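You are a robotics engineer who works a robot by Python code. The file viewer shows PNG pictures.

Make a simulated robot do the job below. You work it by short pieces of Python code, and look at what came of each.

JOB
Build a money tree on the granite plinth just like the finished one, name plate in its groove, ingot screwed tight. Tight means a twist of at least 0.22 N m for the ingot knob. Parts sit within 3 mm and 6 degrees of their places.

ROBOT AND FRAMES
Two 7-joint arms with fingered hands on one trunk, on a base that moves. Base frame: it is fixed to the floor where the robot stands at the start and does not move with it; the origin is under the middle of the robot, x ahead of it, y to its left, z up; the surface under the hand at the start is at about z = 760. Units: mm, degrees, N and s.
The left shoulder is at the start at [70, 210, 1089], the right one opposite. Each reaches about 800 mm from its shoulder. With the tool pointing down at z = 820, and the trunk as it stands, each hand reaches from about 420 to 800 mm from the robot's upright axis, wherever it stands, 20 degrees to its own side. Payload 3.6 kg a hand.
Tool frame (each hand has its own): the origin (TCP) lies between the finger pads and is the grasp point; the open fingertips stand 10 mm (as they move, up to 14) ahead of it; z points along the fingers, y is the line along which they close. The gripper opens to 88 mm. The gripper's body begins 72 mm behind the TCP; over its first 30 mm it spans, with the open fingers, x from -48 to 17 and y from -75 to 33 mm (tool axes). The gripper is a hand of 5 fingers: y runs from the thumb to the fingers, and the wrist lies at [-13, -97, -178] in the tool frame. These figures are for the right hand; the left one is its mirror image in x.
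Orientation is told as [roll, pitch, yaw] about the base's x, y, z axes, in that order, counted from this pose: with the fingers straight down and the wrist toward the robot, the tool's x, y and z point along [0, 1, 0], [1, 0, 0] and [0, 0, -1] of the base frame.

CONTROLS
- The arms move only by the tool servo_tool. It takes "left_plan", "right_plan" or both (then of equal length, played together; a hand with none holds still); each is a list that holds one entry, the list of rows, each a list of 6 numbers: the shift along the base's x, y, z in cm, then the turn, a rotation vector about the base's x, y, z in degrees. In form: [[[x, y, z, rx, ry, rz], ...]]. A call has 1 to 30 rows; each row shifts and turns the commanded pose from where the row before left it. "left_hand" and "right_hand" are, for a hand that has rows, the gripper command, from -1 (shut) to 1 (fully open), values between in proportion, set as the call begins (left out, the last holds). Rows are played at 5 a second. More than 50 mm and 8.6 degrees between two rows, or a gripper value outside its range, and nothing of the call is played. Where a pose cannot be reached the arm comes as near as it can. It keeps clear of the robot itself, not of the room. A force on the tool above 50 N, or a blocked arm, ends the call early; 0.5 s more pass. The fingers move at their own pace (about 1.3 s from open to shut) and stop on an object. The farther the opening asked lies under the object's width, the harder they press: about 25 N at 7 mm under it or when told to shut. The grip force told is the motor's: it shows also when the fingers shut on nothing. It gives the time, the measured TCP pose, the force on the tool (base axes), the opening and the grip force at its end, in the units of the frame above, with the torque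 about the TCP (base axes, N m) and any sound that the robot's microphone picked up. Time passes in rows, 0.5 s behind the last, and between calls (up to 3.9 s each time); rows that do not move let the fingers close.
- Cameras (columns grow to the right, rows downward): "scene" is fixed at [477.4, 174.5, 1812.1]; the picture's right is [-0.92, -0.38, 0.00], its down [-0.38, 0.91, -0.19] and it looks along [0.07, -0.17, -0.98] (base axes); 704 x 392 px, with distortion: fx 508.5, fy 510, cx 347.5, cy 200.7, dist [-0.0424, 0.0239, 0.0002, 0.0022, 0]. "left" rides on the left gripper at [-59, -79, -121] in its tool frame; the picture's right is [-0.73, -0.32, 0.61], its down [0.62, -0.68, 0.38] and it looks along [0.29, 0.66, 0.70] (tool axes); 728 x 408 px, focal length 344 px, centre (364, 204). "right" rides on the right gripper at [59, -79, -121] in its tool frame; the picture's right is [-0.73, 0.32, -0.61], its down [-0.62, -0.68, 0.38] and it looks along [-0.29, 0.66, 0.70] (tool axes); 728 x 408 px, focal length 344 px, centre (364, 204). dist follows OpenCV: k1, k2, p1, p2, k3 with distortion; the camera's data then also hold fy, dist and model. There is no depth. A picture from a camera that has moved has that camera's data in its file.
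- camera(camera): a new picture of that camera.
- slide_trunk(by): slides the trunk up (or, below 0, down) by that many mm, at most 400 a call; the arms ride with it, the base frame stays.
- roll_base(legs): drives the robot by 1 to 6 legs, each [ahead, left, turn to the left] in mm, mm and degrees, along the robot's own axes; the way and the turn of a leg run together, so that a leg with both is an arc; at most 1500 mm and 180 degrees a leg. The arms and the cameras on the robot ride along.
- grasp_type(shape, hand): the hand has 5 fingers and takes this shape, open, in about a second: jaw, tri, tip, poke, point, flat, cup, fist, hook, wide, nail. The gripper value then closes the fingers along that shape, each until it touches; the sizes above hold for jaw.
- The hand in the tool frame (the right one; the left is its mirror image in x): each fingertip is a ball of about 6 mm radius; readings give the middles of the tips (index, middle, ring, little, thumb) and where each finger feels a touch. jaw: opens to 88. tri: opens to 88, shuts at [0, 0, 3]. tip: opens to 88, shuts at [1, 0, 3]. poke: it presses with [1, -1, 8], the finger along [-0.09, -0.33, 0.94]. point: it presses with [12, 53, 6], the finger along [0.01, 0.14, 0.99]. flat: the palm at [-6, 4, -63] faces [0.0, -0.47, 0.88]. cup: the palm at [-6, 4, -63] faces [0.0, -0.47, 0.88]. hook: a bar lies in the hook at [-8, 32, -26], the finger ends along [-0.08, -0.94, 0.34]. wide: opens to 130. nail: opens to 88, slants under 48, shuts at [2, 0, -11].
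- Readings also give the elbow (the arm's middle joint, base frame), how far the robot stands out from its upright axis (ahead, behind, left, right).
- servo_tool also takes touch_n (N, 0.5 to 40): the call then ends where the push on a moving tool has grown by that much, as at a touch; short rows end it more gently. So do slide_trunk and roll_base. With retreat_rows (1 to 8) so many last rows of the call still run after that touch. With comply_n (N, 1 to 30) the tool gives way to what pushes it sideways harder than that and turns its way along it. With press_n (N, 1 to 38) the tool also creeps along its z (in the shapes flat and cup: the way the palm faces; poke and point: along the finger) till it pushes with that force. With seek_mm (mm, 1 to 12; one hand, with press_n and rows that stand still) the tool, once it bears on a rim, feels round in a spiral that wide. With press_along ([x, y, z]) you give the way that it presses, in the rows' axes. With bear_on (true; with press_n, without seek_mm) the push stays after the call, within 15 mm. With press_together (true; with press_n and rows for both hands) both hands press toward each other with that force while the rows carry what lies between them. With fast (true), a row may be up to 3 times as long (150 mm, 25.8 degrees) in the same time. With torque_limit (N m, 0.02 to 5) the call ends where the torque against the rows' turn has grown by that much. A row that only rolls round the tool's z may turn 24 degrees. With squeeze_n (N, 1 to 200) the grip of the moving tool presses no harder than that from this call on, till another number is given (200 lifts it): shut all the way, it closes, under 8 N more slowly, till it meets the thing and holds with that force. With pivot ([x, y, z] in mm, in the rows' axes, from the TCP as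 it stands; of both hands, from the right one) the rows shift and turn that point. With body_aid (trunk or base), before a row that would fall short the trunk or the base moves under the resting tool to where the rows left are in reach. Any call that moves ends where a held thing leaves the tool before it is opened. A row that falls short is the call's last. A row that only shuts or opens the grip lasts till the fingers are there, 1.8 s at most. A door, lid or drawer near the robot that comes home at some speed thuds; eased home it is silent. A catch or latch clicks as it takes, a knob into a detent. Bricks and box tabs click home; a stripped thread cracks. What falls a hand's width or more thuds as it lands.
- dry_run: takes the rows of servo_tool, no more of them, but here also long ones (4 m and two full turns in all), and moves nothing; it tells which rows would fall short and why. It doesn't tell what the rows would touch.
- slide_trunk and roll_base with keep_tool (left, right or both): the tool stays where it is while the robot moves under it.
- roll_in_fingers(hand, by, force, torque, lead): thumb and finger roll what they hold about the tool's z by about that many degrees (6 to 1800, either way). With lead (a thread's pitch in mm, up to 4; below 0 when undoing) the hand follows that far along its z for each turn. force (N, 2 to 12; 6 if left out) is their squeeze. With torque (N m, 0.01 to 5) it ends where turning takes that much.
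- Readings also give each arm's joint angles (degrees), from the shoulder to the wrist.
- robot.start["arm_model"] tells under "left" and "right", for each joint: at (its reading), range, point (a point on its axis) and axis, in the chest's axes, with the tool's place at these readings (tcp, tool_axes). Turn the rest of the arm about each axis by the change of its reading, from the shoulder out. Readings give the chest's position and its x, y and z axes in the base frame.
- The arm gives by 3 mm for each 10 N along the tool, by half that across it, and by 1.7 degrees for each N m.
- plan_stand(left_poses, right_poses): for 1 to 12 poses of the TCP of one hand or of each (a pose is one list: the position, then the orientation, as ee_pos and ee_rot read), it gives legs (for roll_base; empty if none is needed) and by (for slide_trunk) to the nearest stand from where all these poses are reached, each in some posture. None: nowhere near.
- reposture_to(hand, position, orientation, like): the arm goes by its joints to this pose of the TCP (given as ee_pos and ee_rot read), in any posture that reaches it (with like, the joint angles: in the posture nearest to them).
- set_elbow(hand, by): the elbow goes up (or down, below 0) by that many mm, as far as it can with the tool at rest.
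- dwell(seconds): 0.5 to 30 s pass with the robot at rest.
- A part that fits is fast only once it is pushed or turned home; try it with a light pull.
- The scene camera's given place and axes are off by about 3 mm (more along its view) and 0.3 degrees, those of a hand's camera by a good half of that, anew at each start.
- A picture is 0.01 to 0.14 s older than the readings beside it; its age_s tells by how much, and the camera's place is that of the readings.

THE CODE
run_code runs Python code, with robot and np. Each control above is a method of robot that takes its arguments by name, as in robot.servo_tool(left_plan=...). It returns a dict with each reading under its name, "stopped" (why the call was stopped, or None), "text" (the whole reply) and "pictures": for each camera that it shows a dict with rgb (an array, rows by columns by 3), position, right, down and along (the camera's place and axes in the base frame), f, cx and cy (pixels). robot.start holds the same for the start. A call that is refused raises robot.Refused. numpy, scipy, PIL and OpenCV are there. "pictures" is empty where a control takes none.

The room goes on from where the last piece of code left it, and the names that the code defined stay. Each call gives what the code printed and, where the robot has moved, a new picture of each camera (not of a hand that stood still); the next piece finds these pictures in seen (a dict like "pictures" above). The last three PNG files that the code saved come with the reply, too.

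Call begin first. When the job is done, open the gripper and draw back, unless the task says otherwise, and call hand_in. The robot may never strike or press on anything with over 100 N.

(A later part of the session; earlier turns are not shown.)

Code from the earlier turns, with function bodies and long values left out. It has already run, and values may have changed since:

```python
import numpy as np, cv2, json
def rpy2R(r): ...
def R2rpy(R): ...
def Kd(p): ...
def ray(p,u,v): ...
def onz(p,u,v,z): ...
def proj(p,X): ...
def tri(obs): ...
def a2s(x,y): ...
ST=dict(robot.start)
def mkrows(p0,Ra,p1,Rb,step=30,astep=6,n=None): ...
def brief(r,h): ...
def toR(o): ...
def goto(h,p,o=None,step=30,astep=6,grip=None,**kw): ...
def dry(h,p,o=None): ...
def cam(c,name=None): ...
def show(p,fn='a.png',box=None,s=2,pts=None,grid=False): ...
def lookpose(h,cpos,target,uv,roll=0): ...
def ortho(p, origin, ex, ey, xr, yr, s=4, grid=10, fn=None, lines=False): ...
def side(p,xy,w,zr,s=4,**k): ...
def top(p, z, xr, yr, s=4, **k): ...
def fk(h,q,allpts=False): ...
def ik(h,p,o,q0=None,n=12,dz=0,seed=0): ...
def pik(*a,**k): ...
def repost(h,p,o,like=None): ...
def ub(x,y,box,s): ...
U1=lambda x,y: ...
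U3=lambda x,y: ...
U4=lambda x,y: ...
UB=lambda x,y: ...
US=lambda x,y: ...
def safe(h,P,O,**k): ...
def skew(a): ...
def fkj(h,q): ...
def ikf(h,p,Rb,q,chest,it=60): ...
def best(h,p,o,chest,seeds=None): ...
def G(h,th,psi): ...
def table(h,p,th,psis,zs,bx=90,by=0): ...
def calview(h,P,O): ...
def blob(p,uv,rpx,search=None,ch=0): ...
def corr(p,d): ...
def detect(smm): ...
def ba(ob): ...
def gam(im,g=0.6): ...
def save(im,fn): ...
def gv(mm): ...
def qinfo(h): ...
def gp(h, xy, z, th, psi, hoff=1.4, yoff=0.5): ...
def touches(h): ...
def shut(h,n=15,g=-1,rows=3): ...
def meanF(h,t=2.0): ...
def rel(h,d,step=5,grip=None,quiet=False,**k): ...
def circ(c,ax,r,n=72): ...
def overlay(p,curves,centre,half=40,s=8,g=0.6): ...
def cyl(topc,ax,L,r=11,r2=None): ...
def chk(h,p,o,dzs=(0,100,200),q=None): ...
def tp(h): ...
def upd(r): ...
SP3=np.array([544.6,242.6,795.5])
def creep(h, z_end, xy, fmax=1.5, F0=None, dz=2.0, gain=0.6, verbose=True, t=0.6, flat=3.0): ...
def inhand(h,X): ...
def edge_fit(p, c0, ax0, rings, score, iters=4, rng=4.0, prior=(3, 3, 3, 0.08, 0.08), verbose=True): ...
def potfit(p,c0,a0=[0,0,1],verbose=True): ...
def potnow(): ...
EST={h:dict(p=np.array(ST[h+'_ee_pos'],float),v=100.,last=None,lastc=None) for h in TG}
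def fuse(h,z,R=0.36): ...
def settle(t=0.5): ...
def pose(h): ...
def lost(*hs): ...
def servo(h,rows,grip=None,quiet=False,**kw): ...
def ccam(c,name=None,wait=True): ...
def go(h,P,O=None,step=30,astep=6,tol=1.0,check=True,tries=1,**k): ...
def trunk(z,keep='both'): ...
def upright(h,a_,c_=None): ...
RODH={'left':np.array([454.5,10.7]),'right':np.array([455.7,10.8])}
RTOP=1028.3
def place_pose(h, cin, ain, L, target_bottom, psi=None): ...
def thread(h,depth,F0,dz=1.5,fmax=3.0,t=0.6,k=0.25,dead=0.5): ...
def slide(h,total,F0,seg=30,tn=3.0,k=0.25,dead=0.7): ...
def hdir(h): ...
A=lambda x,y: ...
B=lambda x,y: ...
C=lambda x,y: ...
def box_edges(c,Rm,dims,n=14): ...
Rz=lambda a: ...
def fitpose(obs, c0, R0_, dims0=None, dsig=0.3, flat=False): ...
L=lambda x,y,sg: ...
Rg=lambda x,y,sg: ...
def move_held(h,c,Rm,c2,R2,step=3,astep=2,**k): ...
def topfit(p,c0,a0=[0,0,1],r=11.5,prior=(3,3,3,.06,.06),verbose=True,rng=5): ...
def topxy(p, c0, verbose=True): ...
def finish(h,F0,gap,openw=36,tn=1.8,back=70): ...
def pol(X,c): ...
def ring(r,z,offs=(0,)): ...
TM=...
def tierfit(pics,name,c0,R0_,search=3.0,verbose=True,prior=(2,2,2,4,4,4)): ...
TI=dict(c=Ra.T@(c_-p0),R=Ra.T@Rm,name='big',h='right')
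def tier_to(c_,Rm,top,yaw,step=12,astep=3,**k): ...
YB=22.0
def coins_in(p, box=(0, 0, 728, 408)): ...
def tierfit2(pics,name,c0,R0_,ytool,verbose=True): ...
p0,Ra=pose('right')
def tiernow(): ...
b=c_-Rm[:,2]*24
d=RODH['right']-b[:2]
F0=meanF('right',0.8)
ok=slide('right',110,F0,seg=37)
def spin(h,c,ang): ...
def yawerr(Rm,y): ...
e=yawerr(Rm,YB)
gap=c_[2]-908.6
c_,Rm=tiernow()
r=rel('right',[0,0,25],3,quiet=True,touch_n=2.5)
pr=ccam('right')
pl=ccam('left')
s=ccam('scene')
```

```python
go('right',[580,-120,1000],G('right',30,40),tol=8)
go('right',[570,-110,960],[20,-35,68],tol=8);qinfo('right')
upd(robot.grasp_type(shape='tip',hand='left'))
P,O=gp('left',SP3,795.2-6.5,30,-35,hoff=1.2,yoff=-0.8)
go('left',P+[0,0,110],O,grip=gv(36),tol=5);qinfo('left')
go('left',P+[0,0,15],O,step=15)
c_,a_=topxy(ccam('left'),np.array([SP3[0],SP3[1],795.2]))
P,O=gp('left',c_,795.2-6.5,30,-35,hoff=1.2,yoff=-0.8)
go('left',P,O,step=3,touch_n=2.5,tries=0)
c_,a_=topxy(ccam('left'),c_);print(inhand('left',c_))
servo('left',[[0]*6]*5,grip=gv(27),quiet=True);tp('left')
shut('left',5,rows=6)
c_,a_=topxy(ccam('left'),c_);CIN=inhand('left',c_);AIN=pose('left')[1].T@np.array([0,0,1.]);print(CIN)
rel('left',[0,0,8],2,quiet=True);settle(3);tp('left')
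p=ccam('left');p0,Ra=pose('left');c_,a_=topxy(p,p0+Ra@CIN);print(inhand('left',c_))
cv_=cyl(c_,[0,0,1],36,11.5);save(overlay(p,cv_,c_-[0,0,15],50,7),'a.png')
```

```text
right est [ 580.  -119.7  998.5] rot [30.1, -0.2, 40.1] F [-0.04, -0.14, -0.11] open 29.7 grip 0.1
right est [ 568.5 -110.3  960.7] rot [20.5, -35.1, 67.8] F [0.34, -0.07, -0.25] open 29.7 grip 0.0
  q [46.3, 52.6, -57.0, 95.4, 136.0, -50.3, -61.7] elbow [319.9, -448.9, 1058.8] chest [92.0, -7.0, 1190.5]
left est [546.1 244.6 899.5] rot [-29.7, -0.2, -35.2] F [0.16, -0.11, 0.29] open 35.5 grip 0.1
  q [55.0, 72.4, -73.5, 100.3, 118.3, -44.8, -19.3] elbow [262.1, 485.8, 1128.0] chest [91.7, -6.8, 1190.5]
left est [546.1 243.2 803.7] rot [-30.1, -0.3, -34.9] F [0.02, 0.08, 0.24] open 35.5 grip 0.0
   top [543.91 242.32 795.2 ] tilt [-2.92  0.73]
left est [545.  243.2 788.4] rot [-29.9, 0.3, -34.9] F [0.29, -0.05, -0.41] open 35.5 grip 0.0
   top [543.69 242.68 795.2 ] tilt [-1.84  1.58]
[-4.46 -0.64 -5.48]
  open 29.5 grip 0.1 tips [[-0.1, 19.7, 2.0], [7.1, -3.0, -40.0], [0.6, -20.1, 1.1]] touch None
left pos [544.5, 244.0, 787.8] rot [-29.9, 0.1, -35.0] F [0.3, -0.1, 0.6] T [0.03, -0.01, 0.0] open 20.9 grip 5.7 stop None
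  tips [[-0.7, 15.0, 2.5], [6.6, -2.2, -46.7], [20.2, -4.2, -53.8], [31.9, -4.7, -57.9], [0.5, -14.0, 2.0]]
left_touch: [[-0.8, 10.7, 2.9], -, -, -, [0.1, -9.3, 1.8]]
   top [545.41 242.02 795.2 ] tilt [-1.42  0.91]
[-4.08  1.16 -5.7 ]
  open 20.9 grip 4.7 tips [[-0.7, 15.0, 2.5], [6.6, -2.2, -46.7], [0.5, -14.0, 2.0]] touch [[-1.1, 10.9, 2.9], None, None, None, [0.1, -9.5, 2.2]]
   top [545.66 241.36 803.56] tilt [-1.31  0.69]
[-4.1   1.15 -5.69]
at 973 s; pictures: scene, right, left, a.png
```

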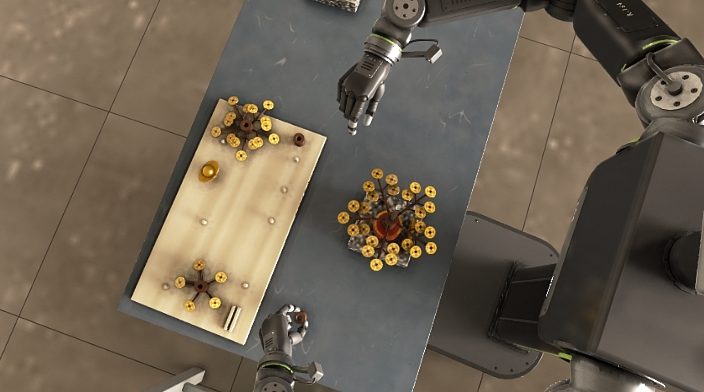

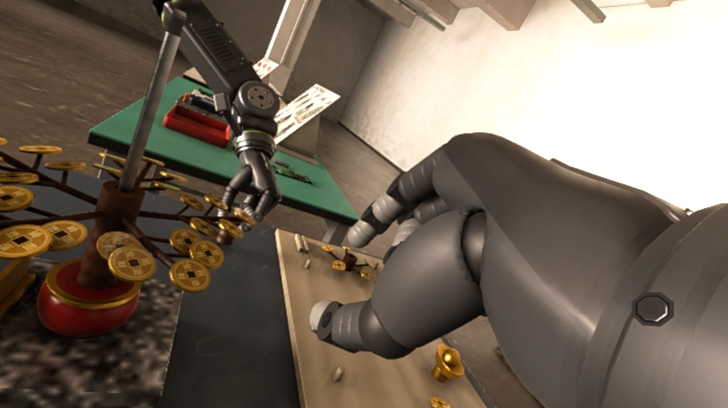

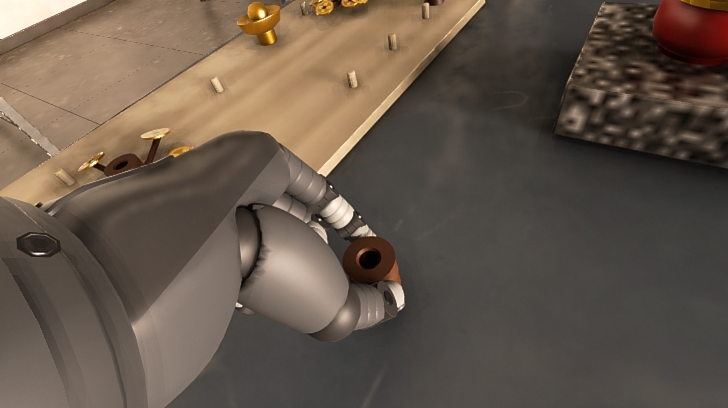

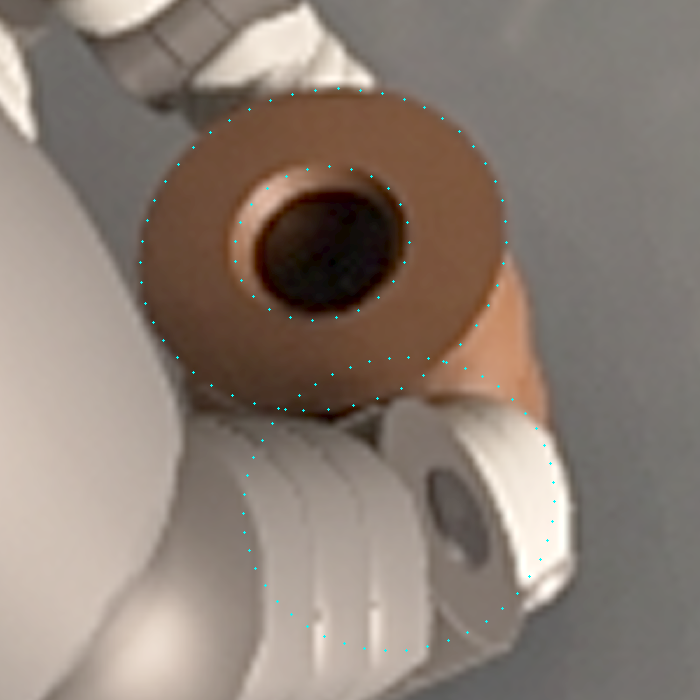

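```python
go('left',[550,200,900],G('left',30,-25),step=12,tol=8)
trunk(1310,None)
go('left',[520,90,1075],G('left',30,-5),step=12,tol=8);tp('left')
def spview(h,o,L_,half=30):
    p=ccam(h);p0,Ra=pose(h);c_,a_=topxy(p,p0+Ra@CIN,False);q=ccam(o,wait=False)
    im=gam(side(q,c_[:2],half,(round(c_[2]-L_-22),round(c_[2]-L_-22)+80),8,grid=5));d=c_[:2]-q['position'][:2];d/=np.linalg.norm(d)
    print('top',c_,'in hand',Ra.T@(c_-p0),'ex',np.array([d[1],-d[0]]),'ex in tool',Ra.T@np.array([d[1],-d[0],0]));return im,c_
i1,c_=spview('left','right',36)
P,Rb=place_pose('left',CIN,AIN,36,[*RODH['left'],RTOP+10],psi=-45)
go('left',P,Rb,step=10,astep=4,tol=0.8);qinfo('left')
i2,c_=spview('left','right',36);save(np.hstack([i1,i2]),'a.png')
```

```text
left est [550.6 201.5 899.5] rot [-30.3, -0.1, -25.1] F [0.56, -0.26, -0.23] open 20.9 grip 4.9
trunk [93.6, -7.4, 1308.6] None
left est [ 518.7   90.8 1075.5] rot [-29.7, 0.3, -4.9] F [0.23, -0.31, -0.44] open 20.9 grip 4.7
  open 20.9 grip 4.7 tips [[-0.7, 15.0, 2.5], [6.6, -2.2, -46.7], [0.5, -14.0, 2.0]] touch [[-0.4, 11.2, 2.7], None, None, None, [0.3, -8.5, 2.2]]
top [ 520.36   91.23 1082.51] in hand [-4.12  1.34 -5.68] ex [ 1.   -0.04] ex in tool [ 0.03  1.   -0.03]
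left est [ 454.4   13.  1068. ] rot [-29.4, 0.2, -49.9] F [-0.05, 0.26, 0.4] open 20.9 grip 5.3
  q [70.4, 51.1, -86.9, 125.8, 81.8, -42.2, 30.7] elbow [363.0, 421.8, 1242.1] chest [92.0, -8.4, 1310.7]
top [ 454.84   11.56 1075.16] in hand [-4.    1.2  -5.75] ex [0.98 0.2 ] ex in tool [ 0.77  0.48 -0.43]
at 988 s; pictures: scene, right, left, a.png
```

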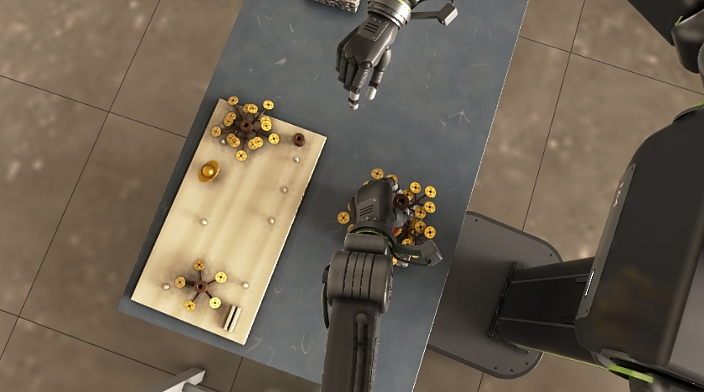

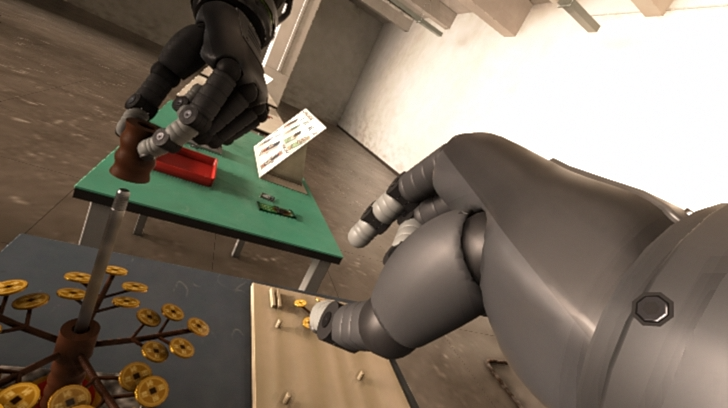

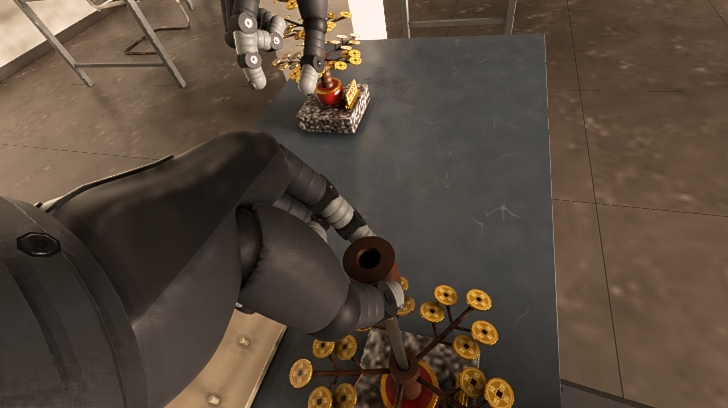

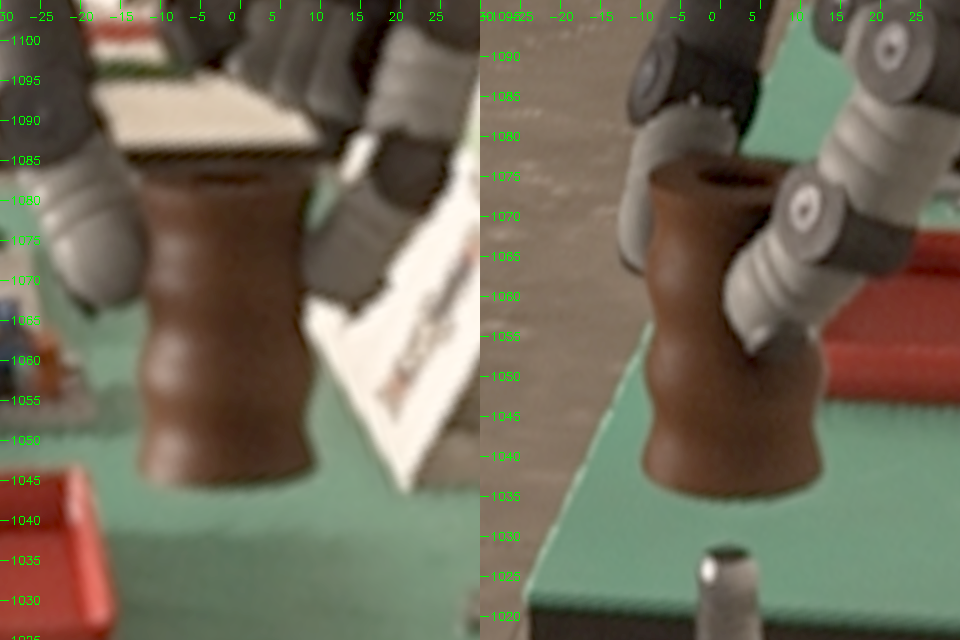

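```python
rel('left',[-0.6,-0.4,-8],3,quiet=True);F0=meanF('left',1.2);print(F0)
ok=thread('left',10,F0,dz=1.25,fmax=1.5);print(ok)
if ok: ok=thread('left',32,F0,dz=4,fmax=2)
if ok:
    p0,Ra=pose('left');c_,a_=topxy(ccam('left'),p0+Ra@CIN);tp('left')
    gap=c_[2]-945.3;ok=slide('left',gap-6,F0,seg=40)
    if ok: finish('left',F0,6,openw=34,back=50)
pl=ccam('left');pr=ccam('right');s=ccam('scene');tierfit([s],'big',[455.5,10.7,909],Rz(22),4)
save(gam(side(pr,RODH['right'],60,(860,1000),7,grid=5)),'a.png')
```

```text
[-0.35  0.11  0.  ]
    [ 453.5   12.  1058.9] [ 0.6 -0.  -0.3]
    [ 453.6   12.5 1057.3] [ 0.3 -0.3  0.3]
    [ 453.4   12.5 1055.9] [0.2 0.  2.6]
False
   tier [455.71  10.55 908.85] tilt [-0.24 -0.16] yaw 21.7 n 6 good 6
at 995 s; pictures: scene, left, a.png
```

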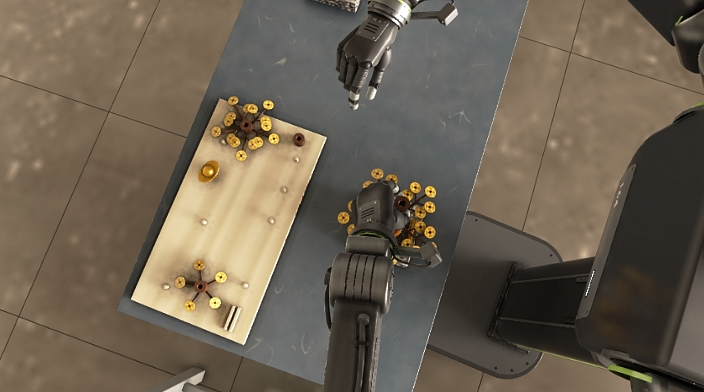

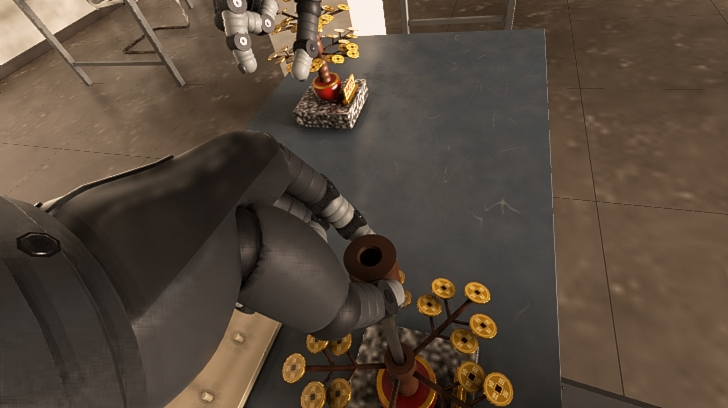

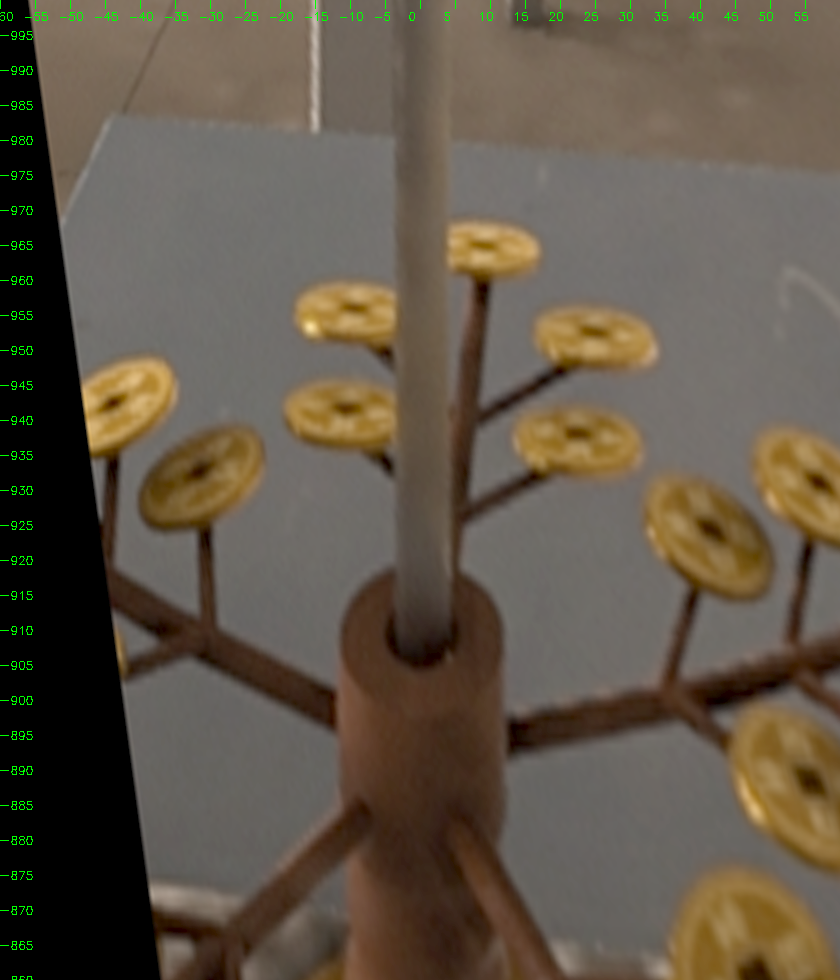

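```python
rel('left',[0,0,4.5],1.5,quiet=True);settle();tp('left')
i2,c_=spview('left','right',36)
s=ccam('scene',wait=False);pl=ccam('left',wait=False)
uv=blob(s,proj(s,c_-[0,0,.8]),2.5,4);print('scene',onz(s,*uv,c_[2]-.8))
i3=gam(side(pl,RODH['left'],30,(985,1065),8,grid=5));d=RODH['left']-pl['position'][:2];print(d/np.linalg.norm(d))
i4=gam(top(s,c_[2],(416,496),(-19,41),8,grid=5))
save(np.hstack([i2,i3,i4]),'a.png')
```

```text
open 20.3 grip 5.1 tips [[-1.8, 15.6, 3.6], [6.6, -2.2, -46.7], [-0.7, -13.0, 2.0]] touch [[-0.5, 12.3, 3.6], None, None, None, [0.1, -8.6, 2.3]]
top [ 454.33   10.19 1067.34] in hand [-4.16  2.1  -5.66] ex [0.98 0.21] ex in tool [ 0.77  0.47 -0.44]
Traceback (most recent call last):
  File "code103", line 5, in <module>
    uv=blob(s,proj(s,c_-[0,0,.8]),2.5,4);print('scene',onz(s,*uv,c_[2]-.8))
                                                       ~~~^^^^^^^^^^^^^^^^
TypeError: Value after * must be an iterable, not NoneType
at 997 s; pictures: scene, left
```

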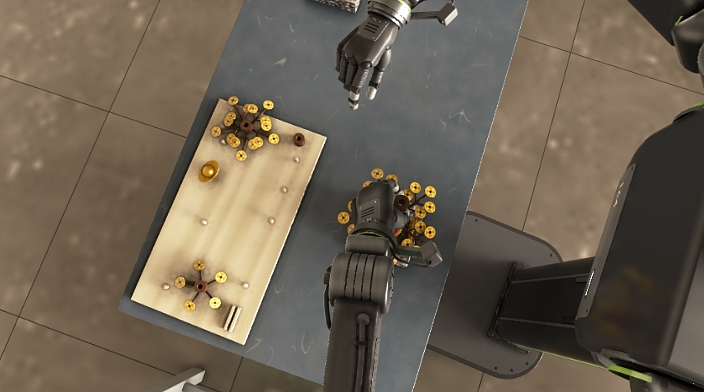

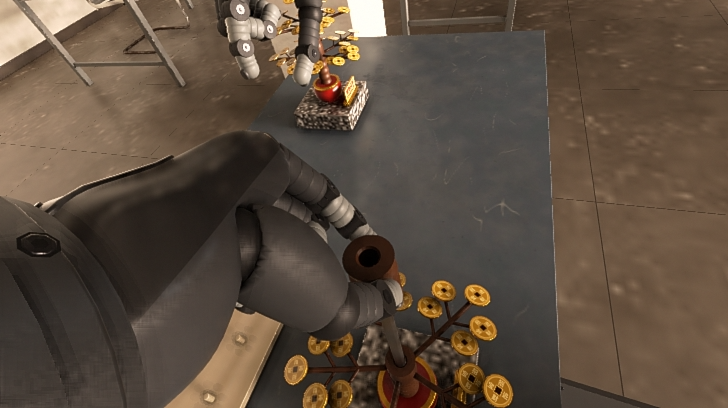

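```python
i3=gam(side(pl,RODH['left'],30,(985,1065),8,grid=5));d=RODH['left']-pl['position'][:2];print(d/np.linalg.norm(d))
i4=gam(top(s,c_[2],(416,496),(-19,41),8,grid=5),0.4)
save(np.hstack([i2,i3,i4]),'a.png')
```

```text
[ 0.58 -0.81]
at 997 s; pictures: a.png
```

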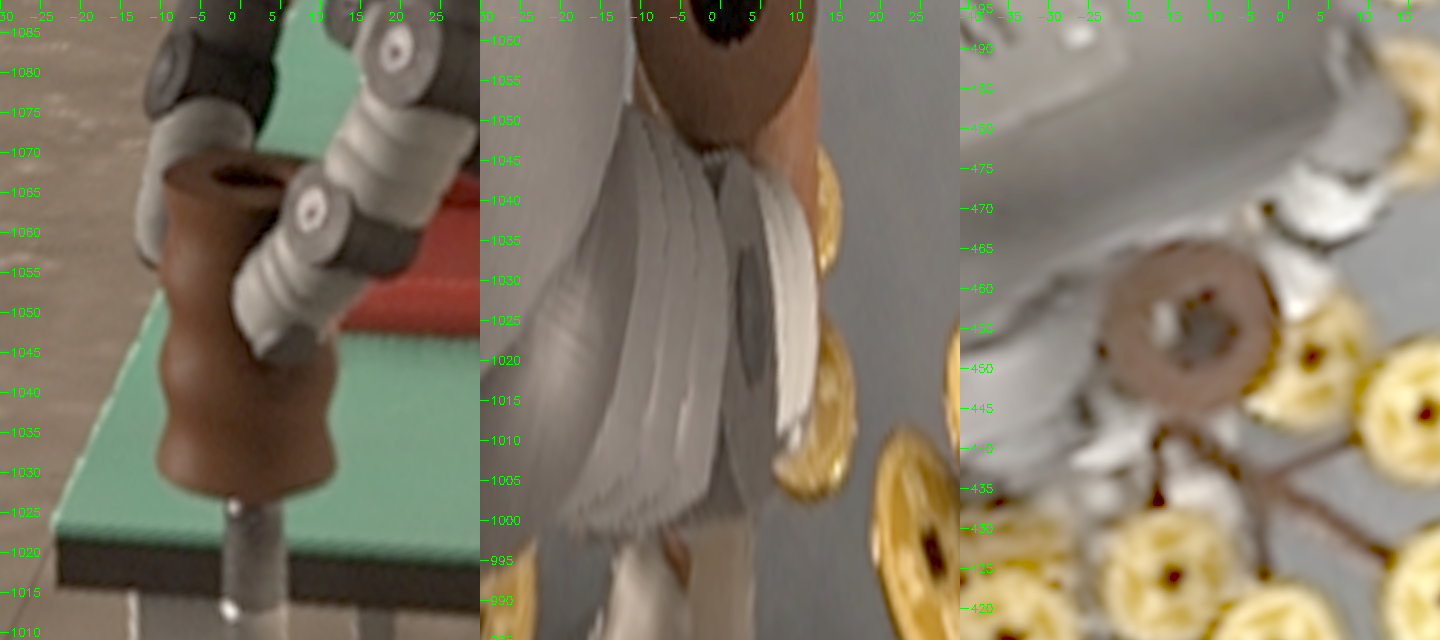

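```python
def enter(h,F0,depth=8,fmax=1.2,dz=0.8,t=0.6):
    # step down; where it bears on the tip, feel round in small circles under light load
    done=0;k=0
    while done<depth:
        rel(h,[0,0,-dz],5,quiet=True);done+=dz;F=meanF(h,t)-F0;print('   ',EST[h]['p'].round(1),F.round(1))
        if F[2]>fmax:
            for rad in (0.6,1.1,1.6,2.2):
                off=np.zeros(2);hit=False
                for a in np.arange(0,360,60):
                    o=rad*np.array([np.cos(np.radians(a+30*k)),np.sin(np.radians(a+30*k))]);rel(h,[*(o-off),0],5,quiet=True);off=o
                    F=meanF(h,t)-F0;print('      feel',off.round(1),F.round(1))
                    if F[2]<0.5: hit=True;break
                k+=1
                if hit: break
                rel(h,[*(-off),0],5,quiet=True)
            if not hit or k>6: return False
    return True
rel('left',[0.9,0.0,-1.5],3,quiet=True);F0=meanF('left',1.2);print(F0)
ok=enter('left',F0,7);print(ok)
i2,c_=spview('left','right',36);save(i2,'a.png')
```

```text
[-0.09 -0.28  0.14]
    [ 454.5   12.5 1058. ] [ 0.   0.4 -0.2]
    [ 454.4   12.6 1057.2] [ 0.5 -0.1 -0.2]
    [ 454.3   12.5 1056.4] [-0.2  0.4 -0.5]
    [ 454.3   12.5 1055.6] [ 0.2  0.1 -0.5]
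    [ 454.3   12.6 1054.9] [ 0.2  0.4 -0.3]
    [ 454.4   12.6 1054.1] [0.1 0.2 0.2]
    [ 454.5   12.7 1053.2] [0.3 0.5 0. ]
    [ 454.4   12.6 1052.4] [ 0.1  0.2 -0.4]
    [ 454.4   12.6 1051.6] [ 0.3  0.2 -0.5]
True
top [ 454.1    11.47 1058.51] in hand [-4.12  0.62 -5.68] ex [0.98 0.21] ex in tool [ 0.77  0.47 -0.44]
at 1008 s; pictures: scene, left, a.png
```

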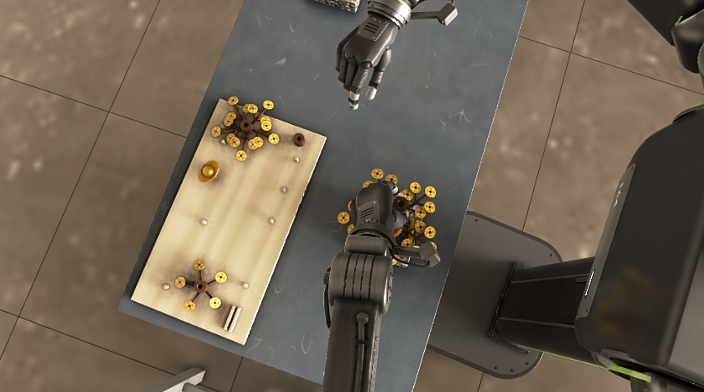

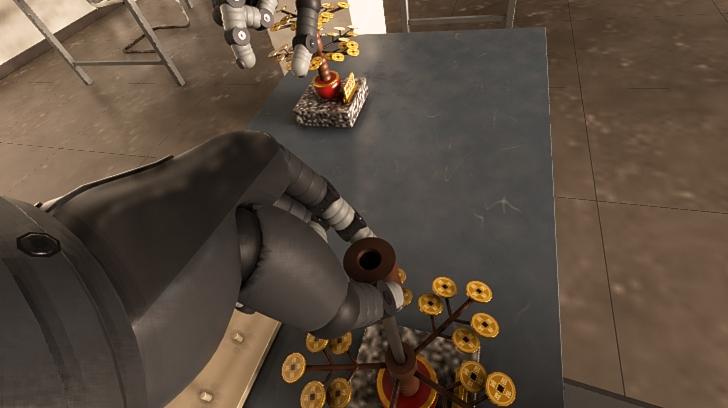

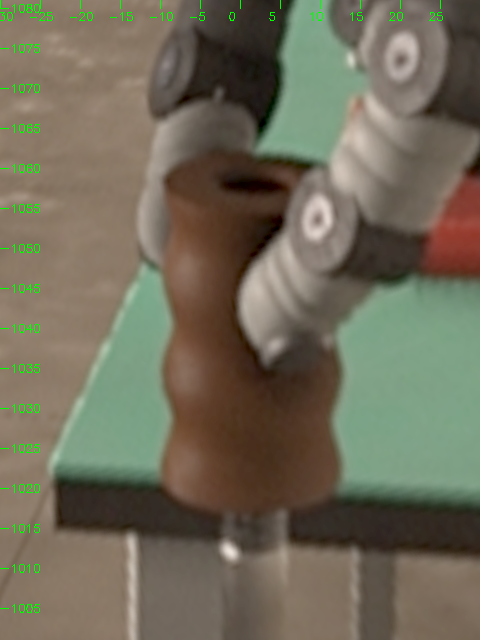

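```python
ok=thread('left',32,F0,dz=4,fmax=2)
if ok:
    p0,Ra=pose('left');c_,a_=topxy(ccam('left'),p0+Ra@CIN);tp('left')
    gap=c_[2]-945.3;ok=slide('left',gap-6,F0,seg=40)
    if ok: finish('left',F0,6,openw=34,back=50)
pl=ccam('left');pr=ccam('right');s=ccam('scene');tierfit([s],'big',[455.5,10.7,909],Rz(22),4)
save(gam(side(pr,RODH['right'],60,(860,1000),7,grid=5)),'a.png')
```

```text
[ 454.2   12.3 1047.6] [ 0.4  0.5 -0.6]
    [ 454.5   12.5 1043.7] [ 0.2  0.4 -0.1]
    [ 454.3   12.4 1039.8] [ 0.  -0.  -0.6]
    [ 454.3   12.7 1035.6] [ 0.6 -0.4 -0.2]
    [ 454.7   12.6 1031.5] [-0.1 -0.5 -0.3]
    [ 454.5   12.7 1027.6] [ 0.1  0.3 -0.2]
    [ 454.6   12.5 1023.7] [ 0.2 -0.2 -0.7]
    [ 454.7   12.6 1019.6] [ 0.3  0.3 -0.3]
   top [ 455.34   11.04 1026.59] tilt [1.18 1.13]
  open 19.9 grip 5.4 tips [[-1.1, 14.6, 2.9], [7.6, -1.8, -48.5], [0.3, -14.4, 2.4]] touch [[-0.6, 10.5, 2.9], None, None, None, [0.2, -9.2, 1.9]]
    [454.5  12.8 980. ] [ 0.3  0.1 -0.5] 20.0 None
    [454.   12.8 943.6] [ 0.6 -0.4  0.1] 19.3 None
left pos [453.7, 12.6, 938.5] rot [-29.5, 0.3, -50.0] F [1.2, -0.6, 0.4] T [0.02, 0.01, -0.01] open 19.6 grip 4.7 stop stopped in row 11 (left hand): the force on the tool changed by as much as was asked; the commanded pose now lies on the row's line, as far along as the tool got
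F [0.62 0.   0.16] [453.8  12.6 938.5]
  open 34.3 grip 0.1 tips [[-0.2, 23.4, 2.9], [6.3, -2.3, -40.1], [0.2, -22.9, 2.7]] touch None
   tier [455.67  10.45 908.78] tilt [-0.2  -0.39] yaw 21.6 n 12 good 11
at 1037 s; pictures: scene, right, left, a.png
```

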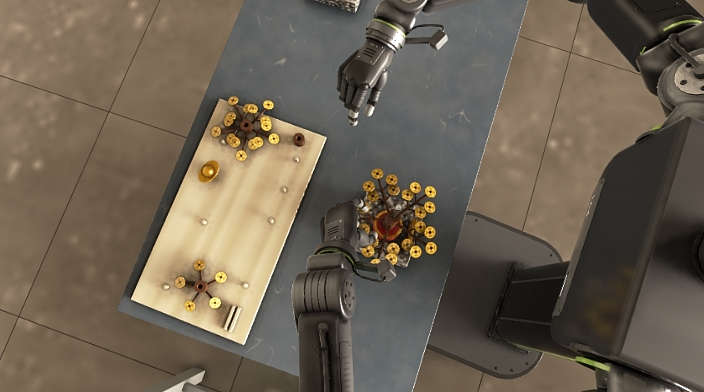

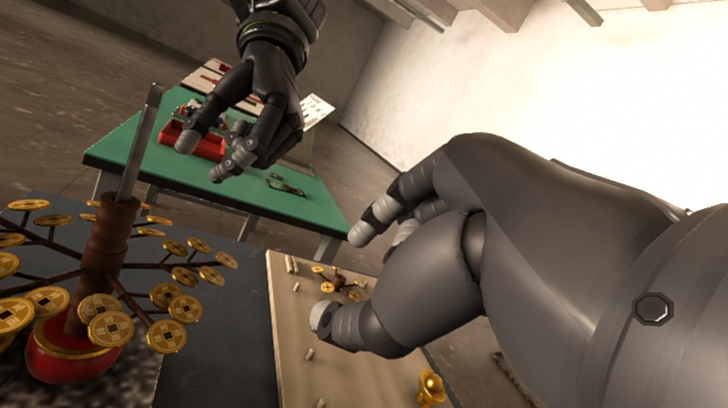

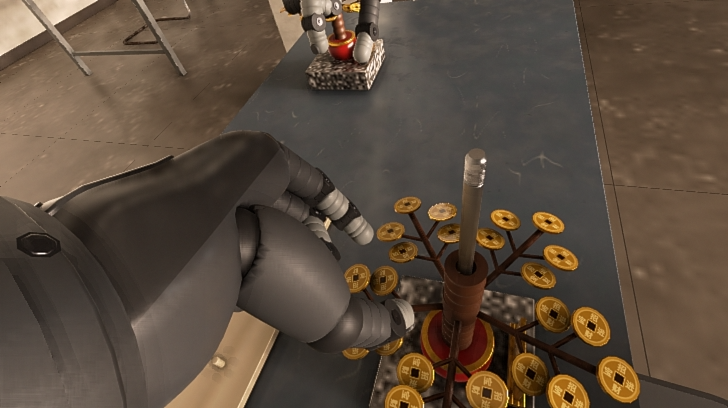

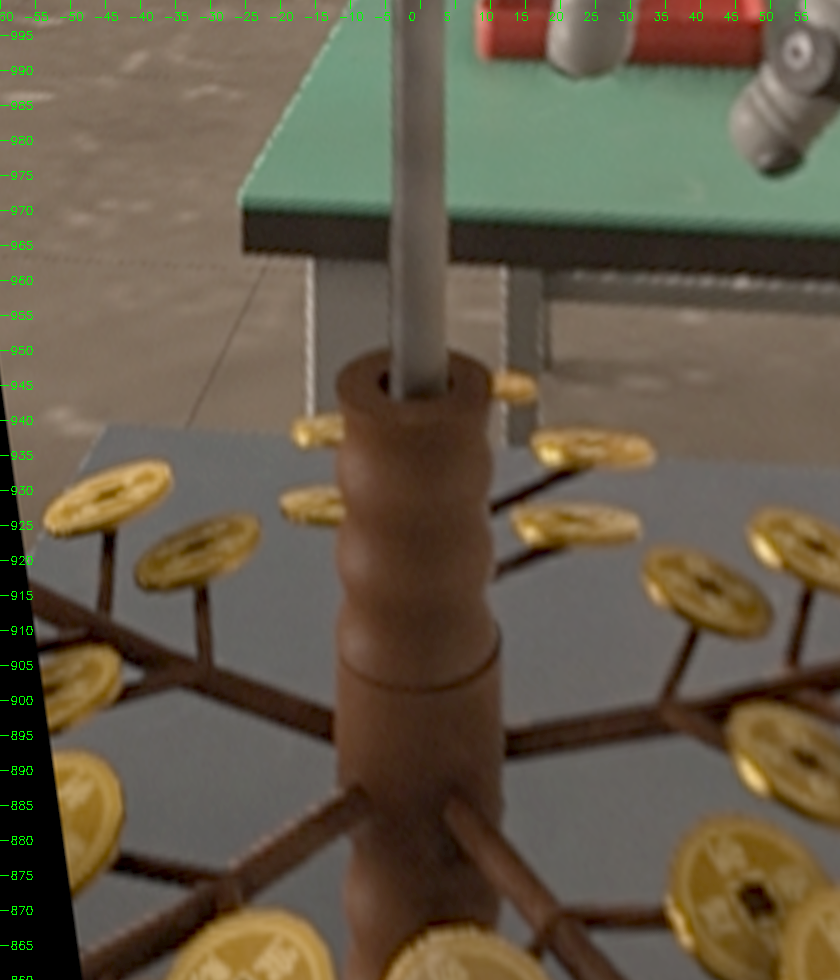

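```python
go('left',[580,200,1020],G('left',30,-45),tol=8)
go('right',[660,-150,960],G('right',28,10),tol=8)
trunk(1090);qinfo('right');qinfo('left')
MID=np.array([810.1,-74.0,793.4])
go('right',[770,-130,850],G('right',28,0),tol=5,grip=gv(32));m1=ccam('right')
go('right',[815,-125,850],G('right',28,-30),tol=5);m2=ccam('right');qinfo('right')
c_,Rm=tierfit([m1,m2],'mid',MID,Rz(33.4));MID=c_
save(np.hstack([gam(top(q_,786,(730,890),(-154,6),4.5)) for q_ in (m1,m2)]),'a.png')
```

```text
left est [ 580.1  198.8 1021.3] rot [-29.9, 0.2, -44.9] F [-0.04, 0.14, -0.02] open 34.3 grip 0.1
right est [ 660.6 -150.3  960.3] rot [28.1, -0.1, 9.9] F [0.17, 0.31, -0.1] open 29.7 grip 0.1
trunk [92.4, -7.7, 1093.8] None
  q [92.2, 55.2, -89.7, 102.0, 86.7, -46.6, 48.2] elbow [357.9, -454.3, 1102.7] chest [92.3, -7.7, 1094.1]
  q [86.9, 62.5, -72.2, 95.1, 122.8, -72.4, -2.9] elbow [327.7, 462.8, 1097.7] chest [92.3, -7.7, 1094.1]
right est [ 770.1 -130.9  848.9] rot [27.8, 0.2, -0.2] F [0.08, -0.15, 0.06] open 30.6 grip 0.0
right est [ 814.4 -124.1  851.2] rot [28.0, -0.2, -30.0] F [-0.3, -0.11, 0.02] open 30.6 grip 0.1
  q [82.4, 26.1, -94.0, 67.0, 49.5, -48.8, 97.7] elbow [444.8, -327.0, 1054.7] chest [93.1, -6.1, 1092.0]
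   tier [809.35 -74.88 792.68] tilt [-0.63 -0.08] yaw 33.4 n 9 good 9
at 1052 s; pictures: scene, right, left, a.png
```

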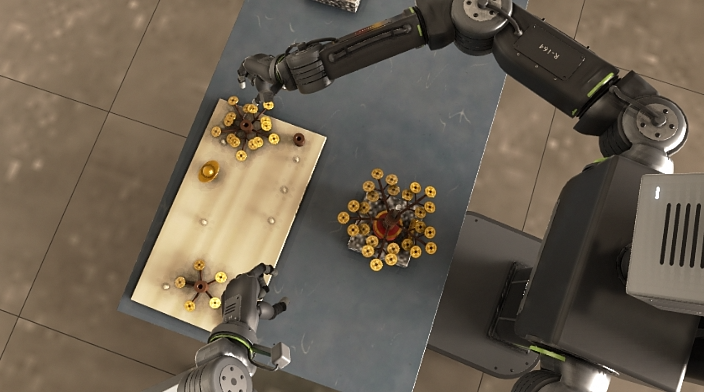

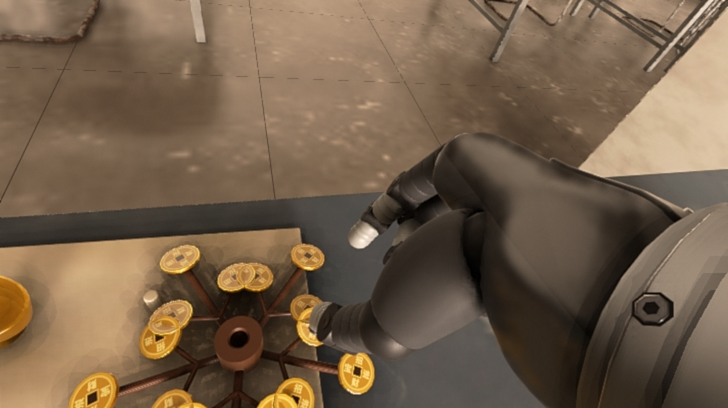

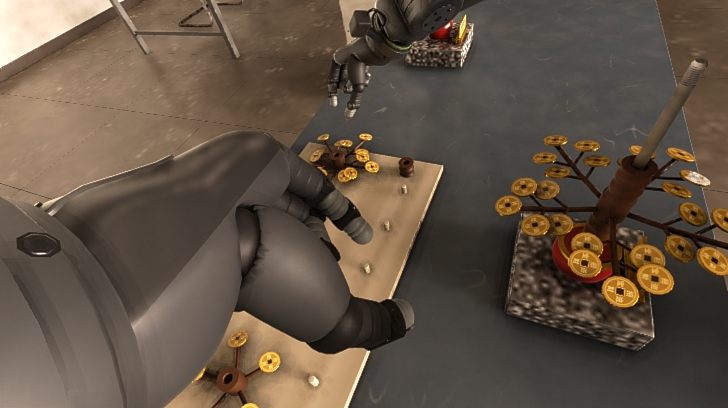

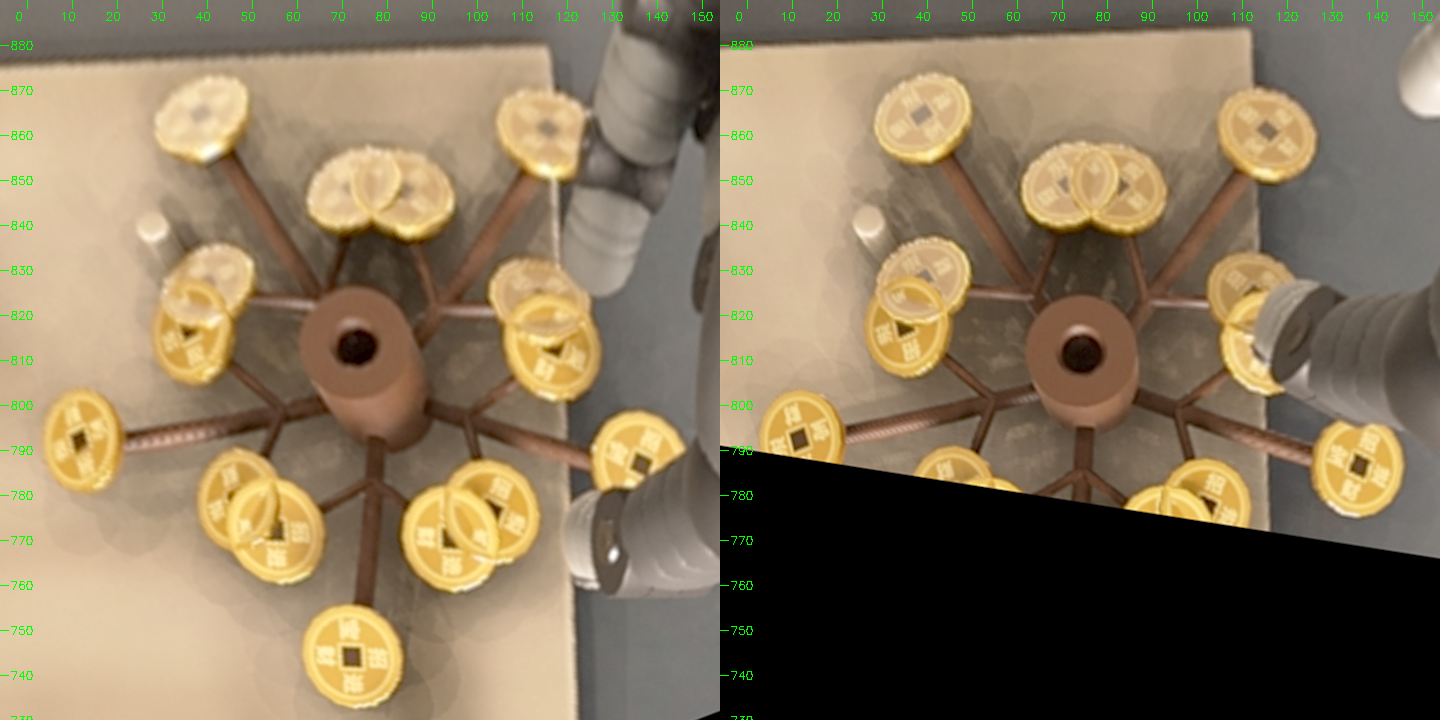

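```python
TM['mid']=np.array(ring(65.3,-6.3))
MID[2]=793.3
P,O=gp('right',MID,MID[2]-5.3,28,-32,hoff=1.1,yoff=-0.3)
go('right',P+[0,0,16],O,step=10,grip=gv(30))
c_,Rm=tierfit([ccam('right')],'mid',MID,Rz(33.4),prior=(2,2,.5,1,1,2))
P,O=gp('right',c_,c_[2]-5.3,28,-32,hoff=1.1,yoff=-0.3)
go('right',P,O,step=2,touch_n=2.0,tries=0);print(meanF('right',1));tp('right')
c_,Rm=tierfit([ccam('right')],'mid',c_,Rm,prior=(2,2,.5,1,1,2));print(inhand('right',c_))
shut('right',6,rows=6)
c_,Rm=tierfit([ccam('right')],'mid',c_,Rm,prior=(2,2,.5,3,3,3));p0,Ra=pose('right');TI=dict(c=Ra.T@(c_-p0),R=Ra.T@Rm,name='mid',h='right');print(TI['c'],meanF('right',1))
```

```text
right est [809.2 -76.2 803.9] rot [28.3, 0.1, -32.4] F [-0.34, -0.53, -0.28] open 29.1 grip 0.0
   tier [809.11 -73.69 792.28] tilt [-0.35 -1.  ] yaw 33.4 n 3 good 3
right pos [808.2, -73.5, 788.2] rot [28.1, 0.0, -31.9] F [0.3, 0.8, 0.7] T [0.0, 0.0, -0.03] open 28.0 grip 0.1 stop stopped in row 9 (right hand): the force on the tool changed by as much as was asked; the commanded pose now lies on the row's line, as far along as the tool got
Traceback (most recent call last):
  File "code108", line 8, in <module>
    go('right',P,O,step=2,touch_n=2.0,tries=0);print(meanF('right',1));tp('right')
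    ~~^^^^^^^^^^^^^^^^^^^^^^^^^^^^^^^^^^^^^^^^
  File "code61", line 45, in go
    if r['stopped']: brief(r,h); raise RuntimeError('stopped')
                                 ^^^^^^^^^^^^^^^^^^^^^^^^^^^^^
RuntimeError: stopped
at 1060 s; pictures: scene, right
```

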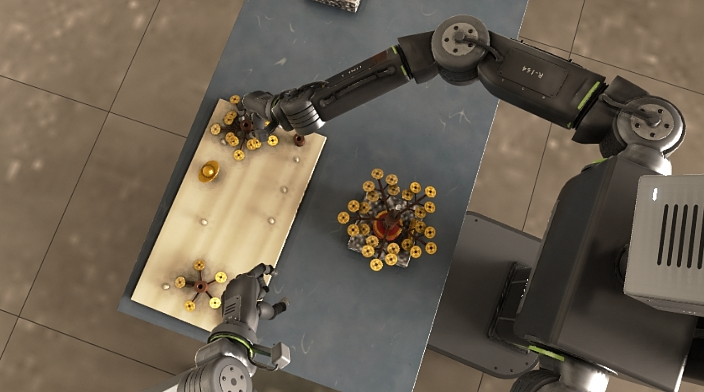

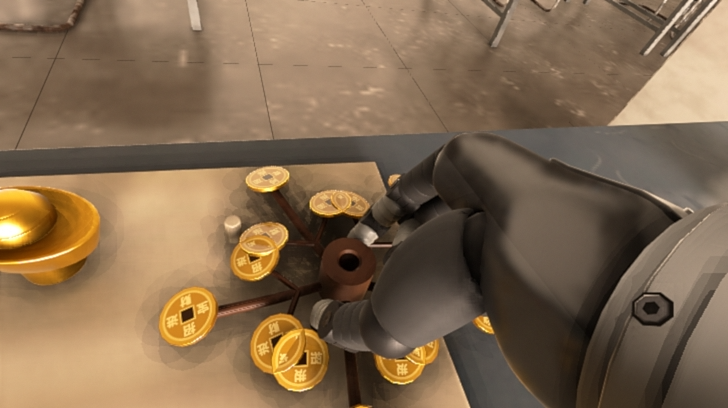

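```python
print(meanF('right',1));tp('right')
p=ccam('right');s=ccam('scene',wait=False)
c_,Rm=tierfit2([p],'mid',np.array([809.3,-74.2,793]),Rz(31),pose('right')[1][:,1]);print(inhand('right',c_))
show(p,'a.png',(150,150,500,408),4,pts=proj(p,c_+(Rm@np.vstack([TM['mid'],[0,0,-.8]]).T).T));
```

```text
[-0.04  0.2   0.71]
  open 28.7 grip 0.1 tips [[-0.1, 20.1, 4.8], [-7.0, -3.0, -39.9], [-0.6, -21.4, 2.8]] touch [[-4.2, 23.8, 7.0], None, None, None, [-4.9, -26.1, 6.4]]
   tier [809.63 -75.49 792.92] tilt [-0.42 -0.71] yaw 29.2 n 3 good 3
[ 2.39  1.   -3.3 ]
at 1061 s; pictures: scene, a.png
```

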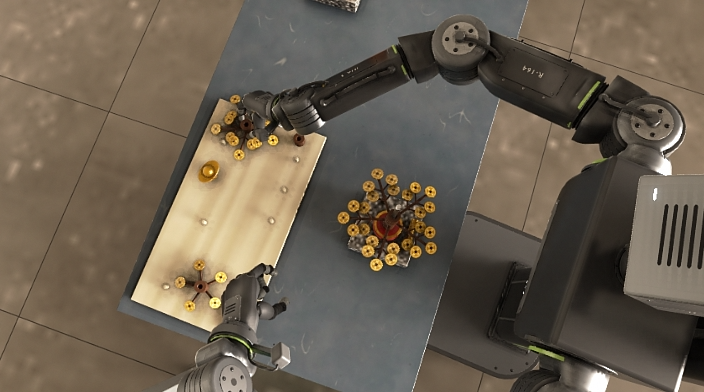

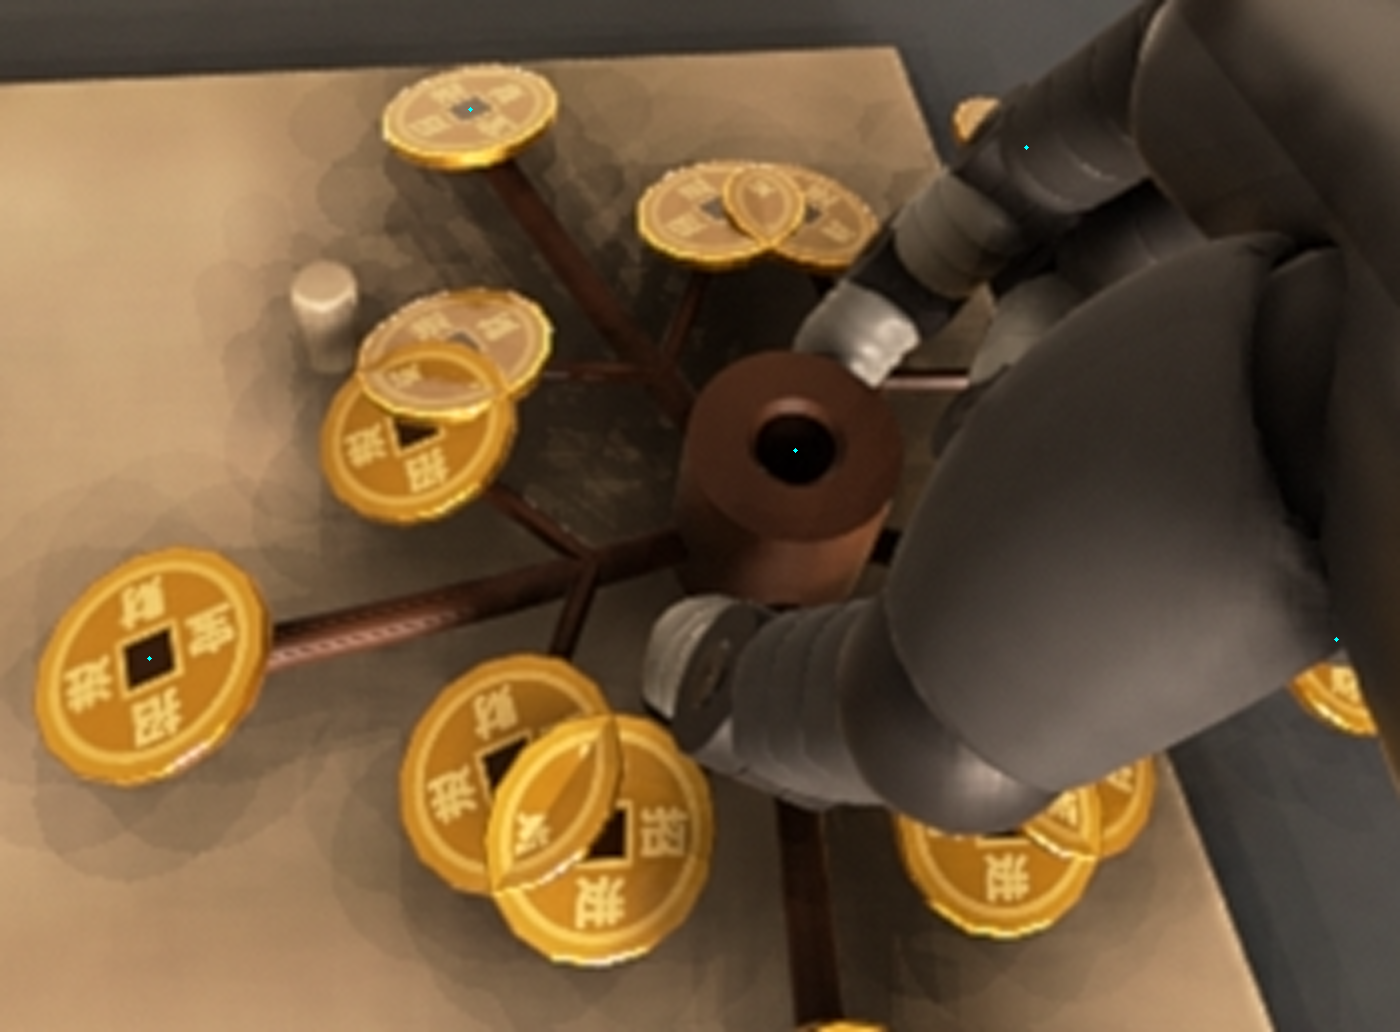

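```python
Ra=pose('right')[1]
rel('right',Ra[:,1]*1.2-hdir('right')*0.5+[0,0,0.8],3,quiet=True)
servo('right',[[0]*6]*6,grip=gv(25),quiet=True);tp('right')
for i in range(4):
    rel('right',[0,0,-0.6],1,quiet=True);F=meanF('right',0.8);print(F);tp('right')
    if F[2]>0.6: rel('right',[0,0,0.4],1,quiet=True);break
shut('right',6,rows=6)
c_,Rm=tierfit2([ccam('right')],'mid',c_,Rm,Ra[:,1]);p0,Ra=pose('right');TI=dict(c=Ra.T@(c_-p0),R=Ra.T@Rm,name='mid',h='right');print(TI['c'],meanF('right',1))
```

```text
open 23.5 grip 0.1 tips [[0.6, 17.4, 4.5], [-6.8, -4.3, -40.0], [-0.2, -18.9, 2.9]] touch None
[0.08 0.12 0.48]
  open 23.9 grip 0.1 tips [[0.0, 17.4, 3.1], [-6.3, -3.3, -39.4], [-0.2, -18.9, 2.9]] touch [[-4.6, 21.9, 5.5], None, None, None, None]
[0.22 0.39 0.49]
  open 24.2 grip 0.0 tips [[0.7, 18.2, 3.1], [-6.3, -3.3, -39.4], [-0.2, -18.9, 2.9]] touch None
[-0.16 -0.06  0.34]
  open 23.6 grip 0.1 tips [[0.3, 17.7, 3.2], [-6.3, -3.3, -39.4], [-0.2, -18.9, 2.9]] touch [[-3.8, 22.6, 5.4], None, None, None, None]
[0.13 0.71 1.27]
  open 24.6 grip 0.1 tips [[0.3, 17.7, 3.2], [-6.3, -3.3, -39.4], [-0.2, -18.9, 2.9]] touch [[-3.6, 23.4, 4.1], None, None, None, [-4.6, -23.7, 2.8]]
right pos [808.2, -75.9, 786.5] rot [28.1, 0.0, -31.9] F [0.3, 0.4, 0.2] T [0.04, -0.01, -0.01] open 17.2 grip 5.7 stop None
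  tips [[-0.2, 14.8, 2.3], [-6.8, -1.9, -48.4], [-21.4, -5.7, -54.8], [-31.5, -4.2, -58.9], [0.1, -14.7, 2.5]]
right_touch: [[0.1, 11.2, 2.9], -, -, -, [-0.3, -9.5, 2.2]]
   tier [807.43 -76.09 793.13] tilt [-0.56 -1.59] yaw 26.1 n 3 good 3
[ 2.28 -0.34 -6.41] [ 0.1   0.09 -0.1 ]
at 1073 s; pictures: scene, right
```

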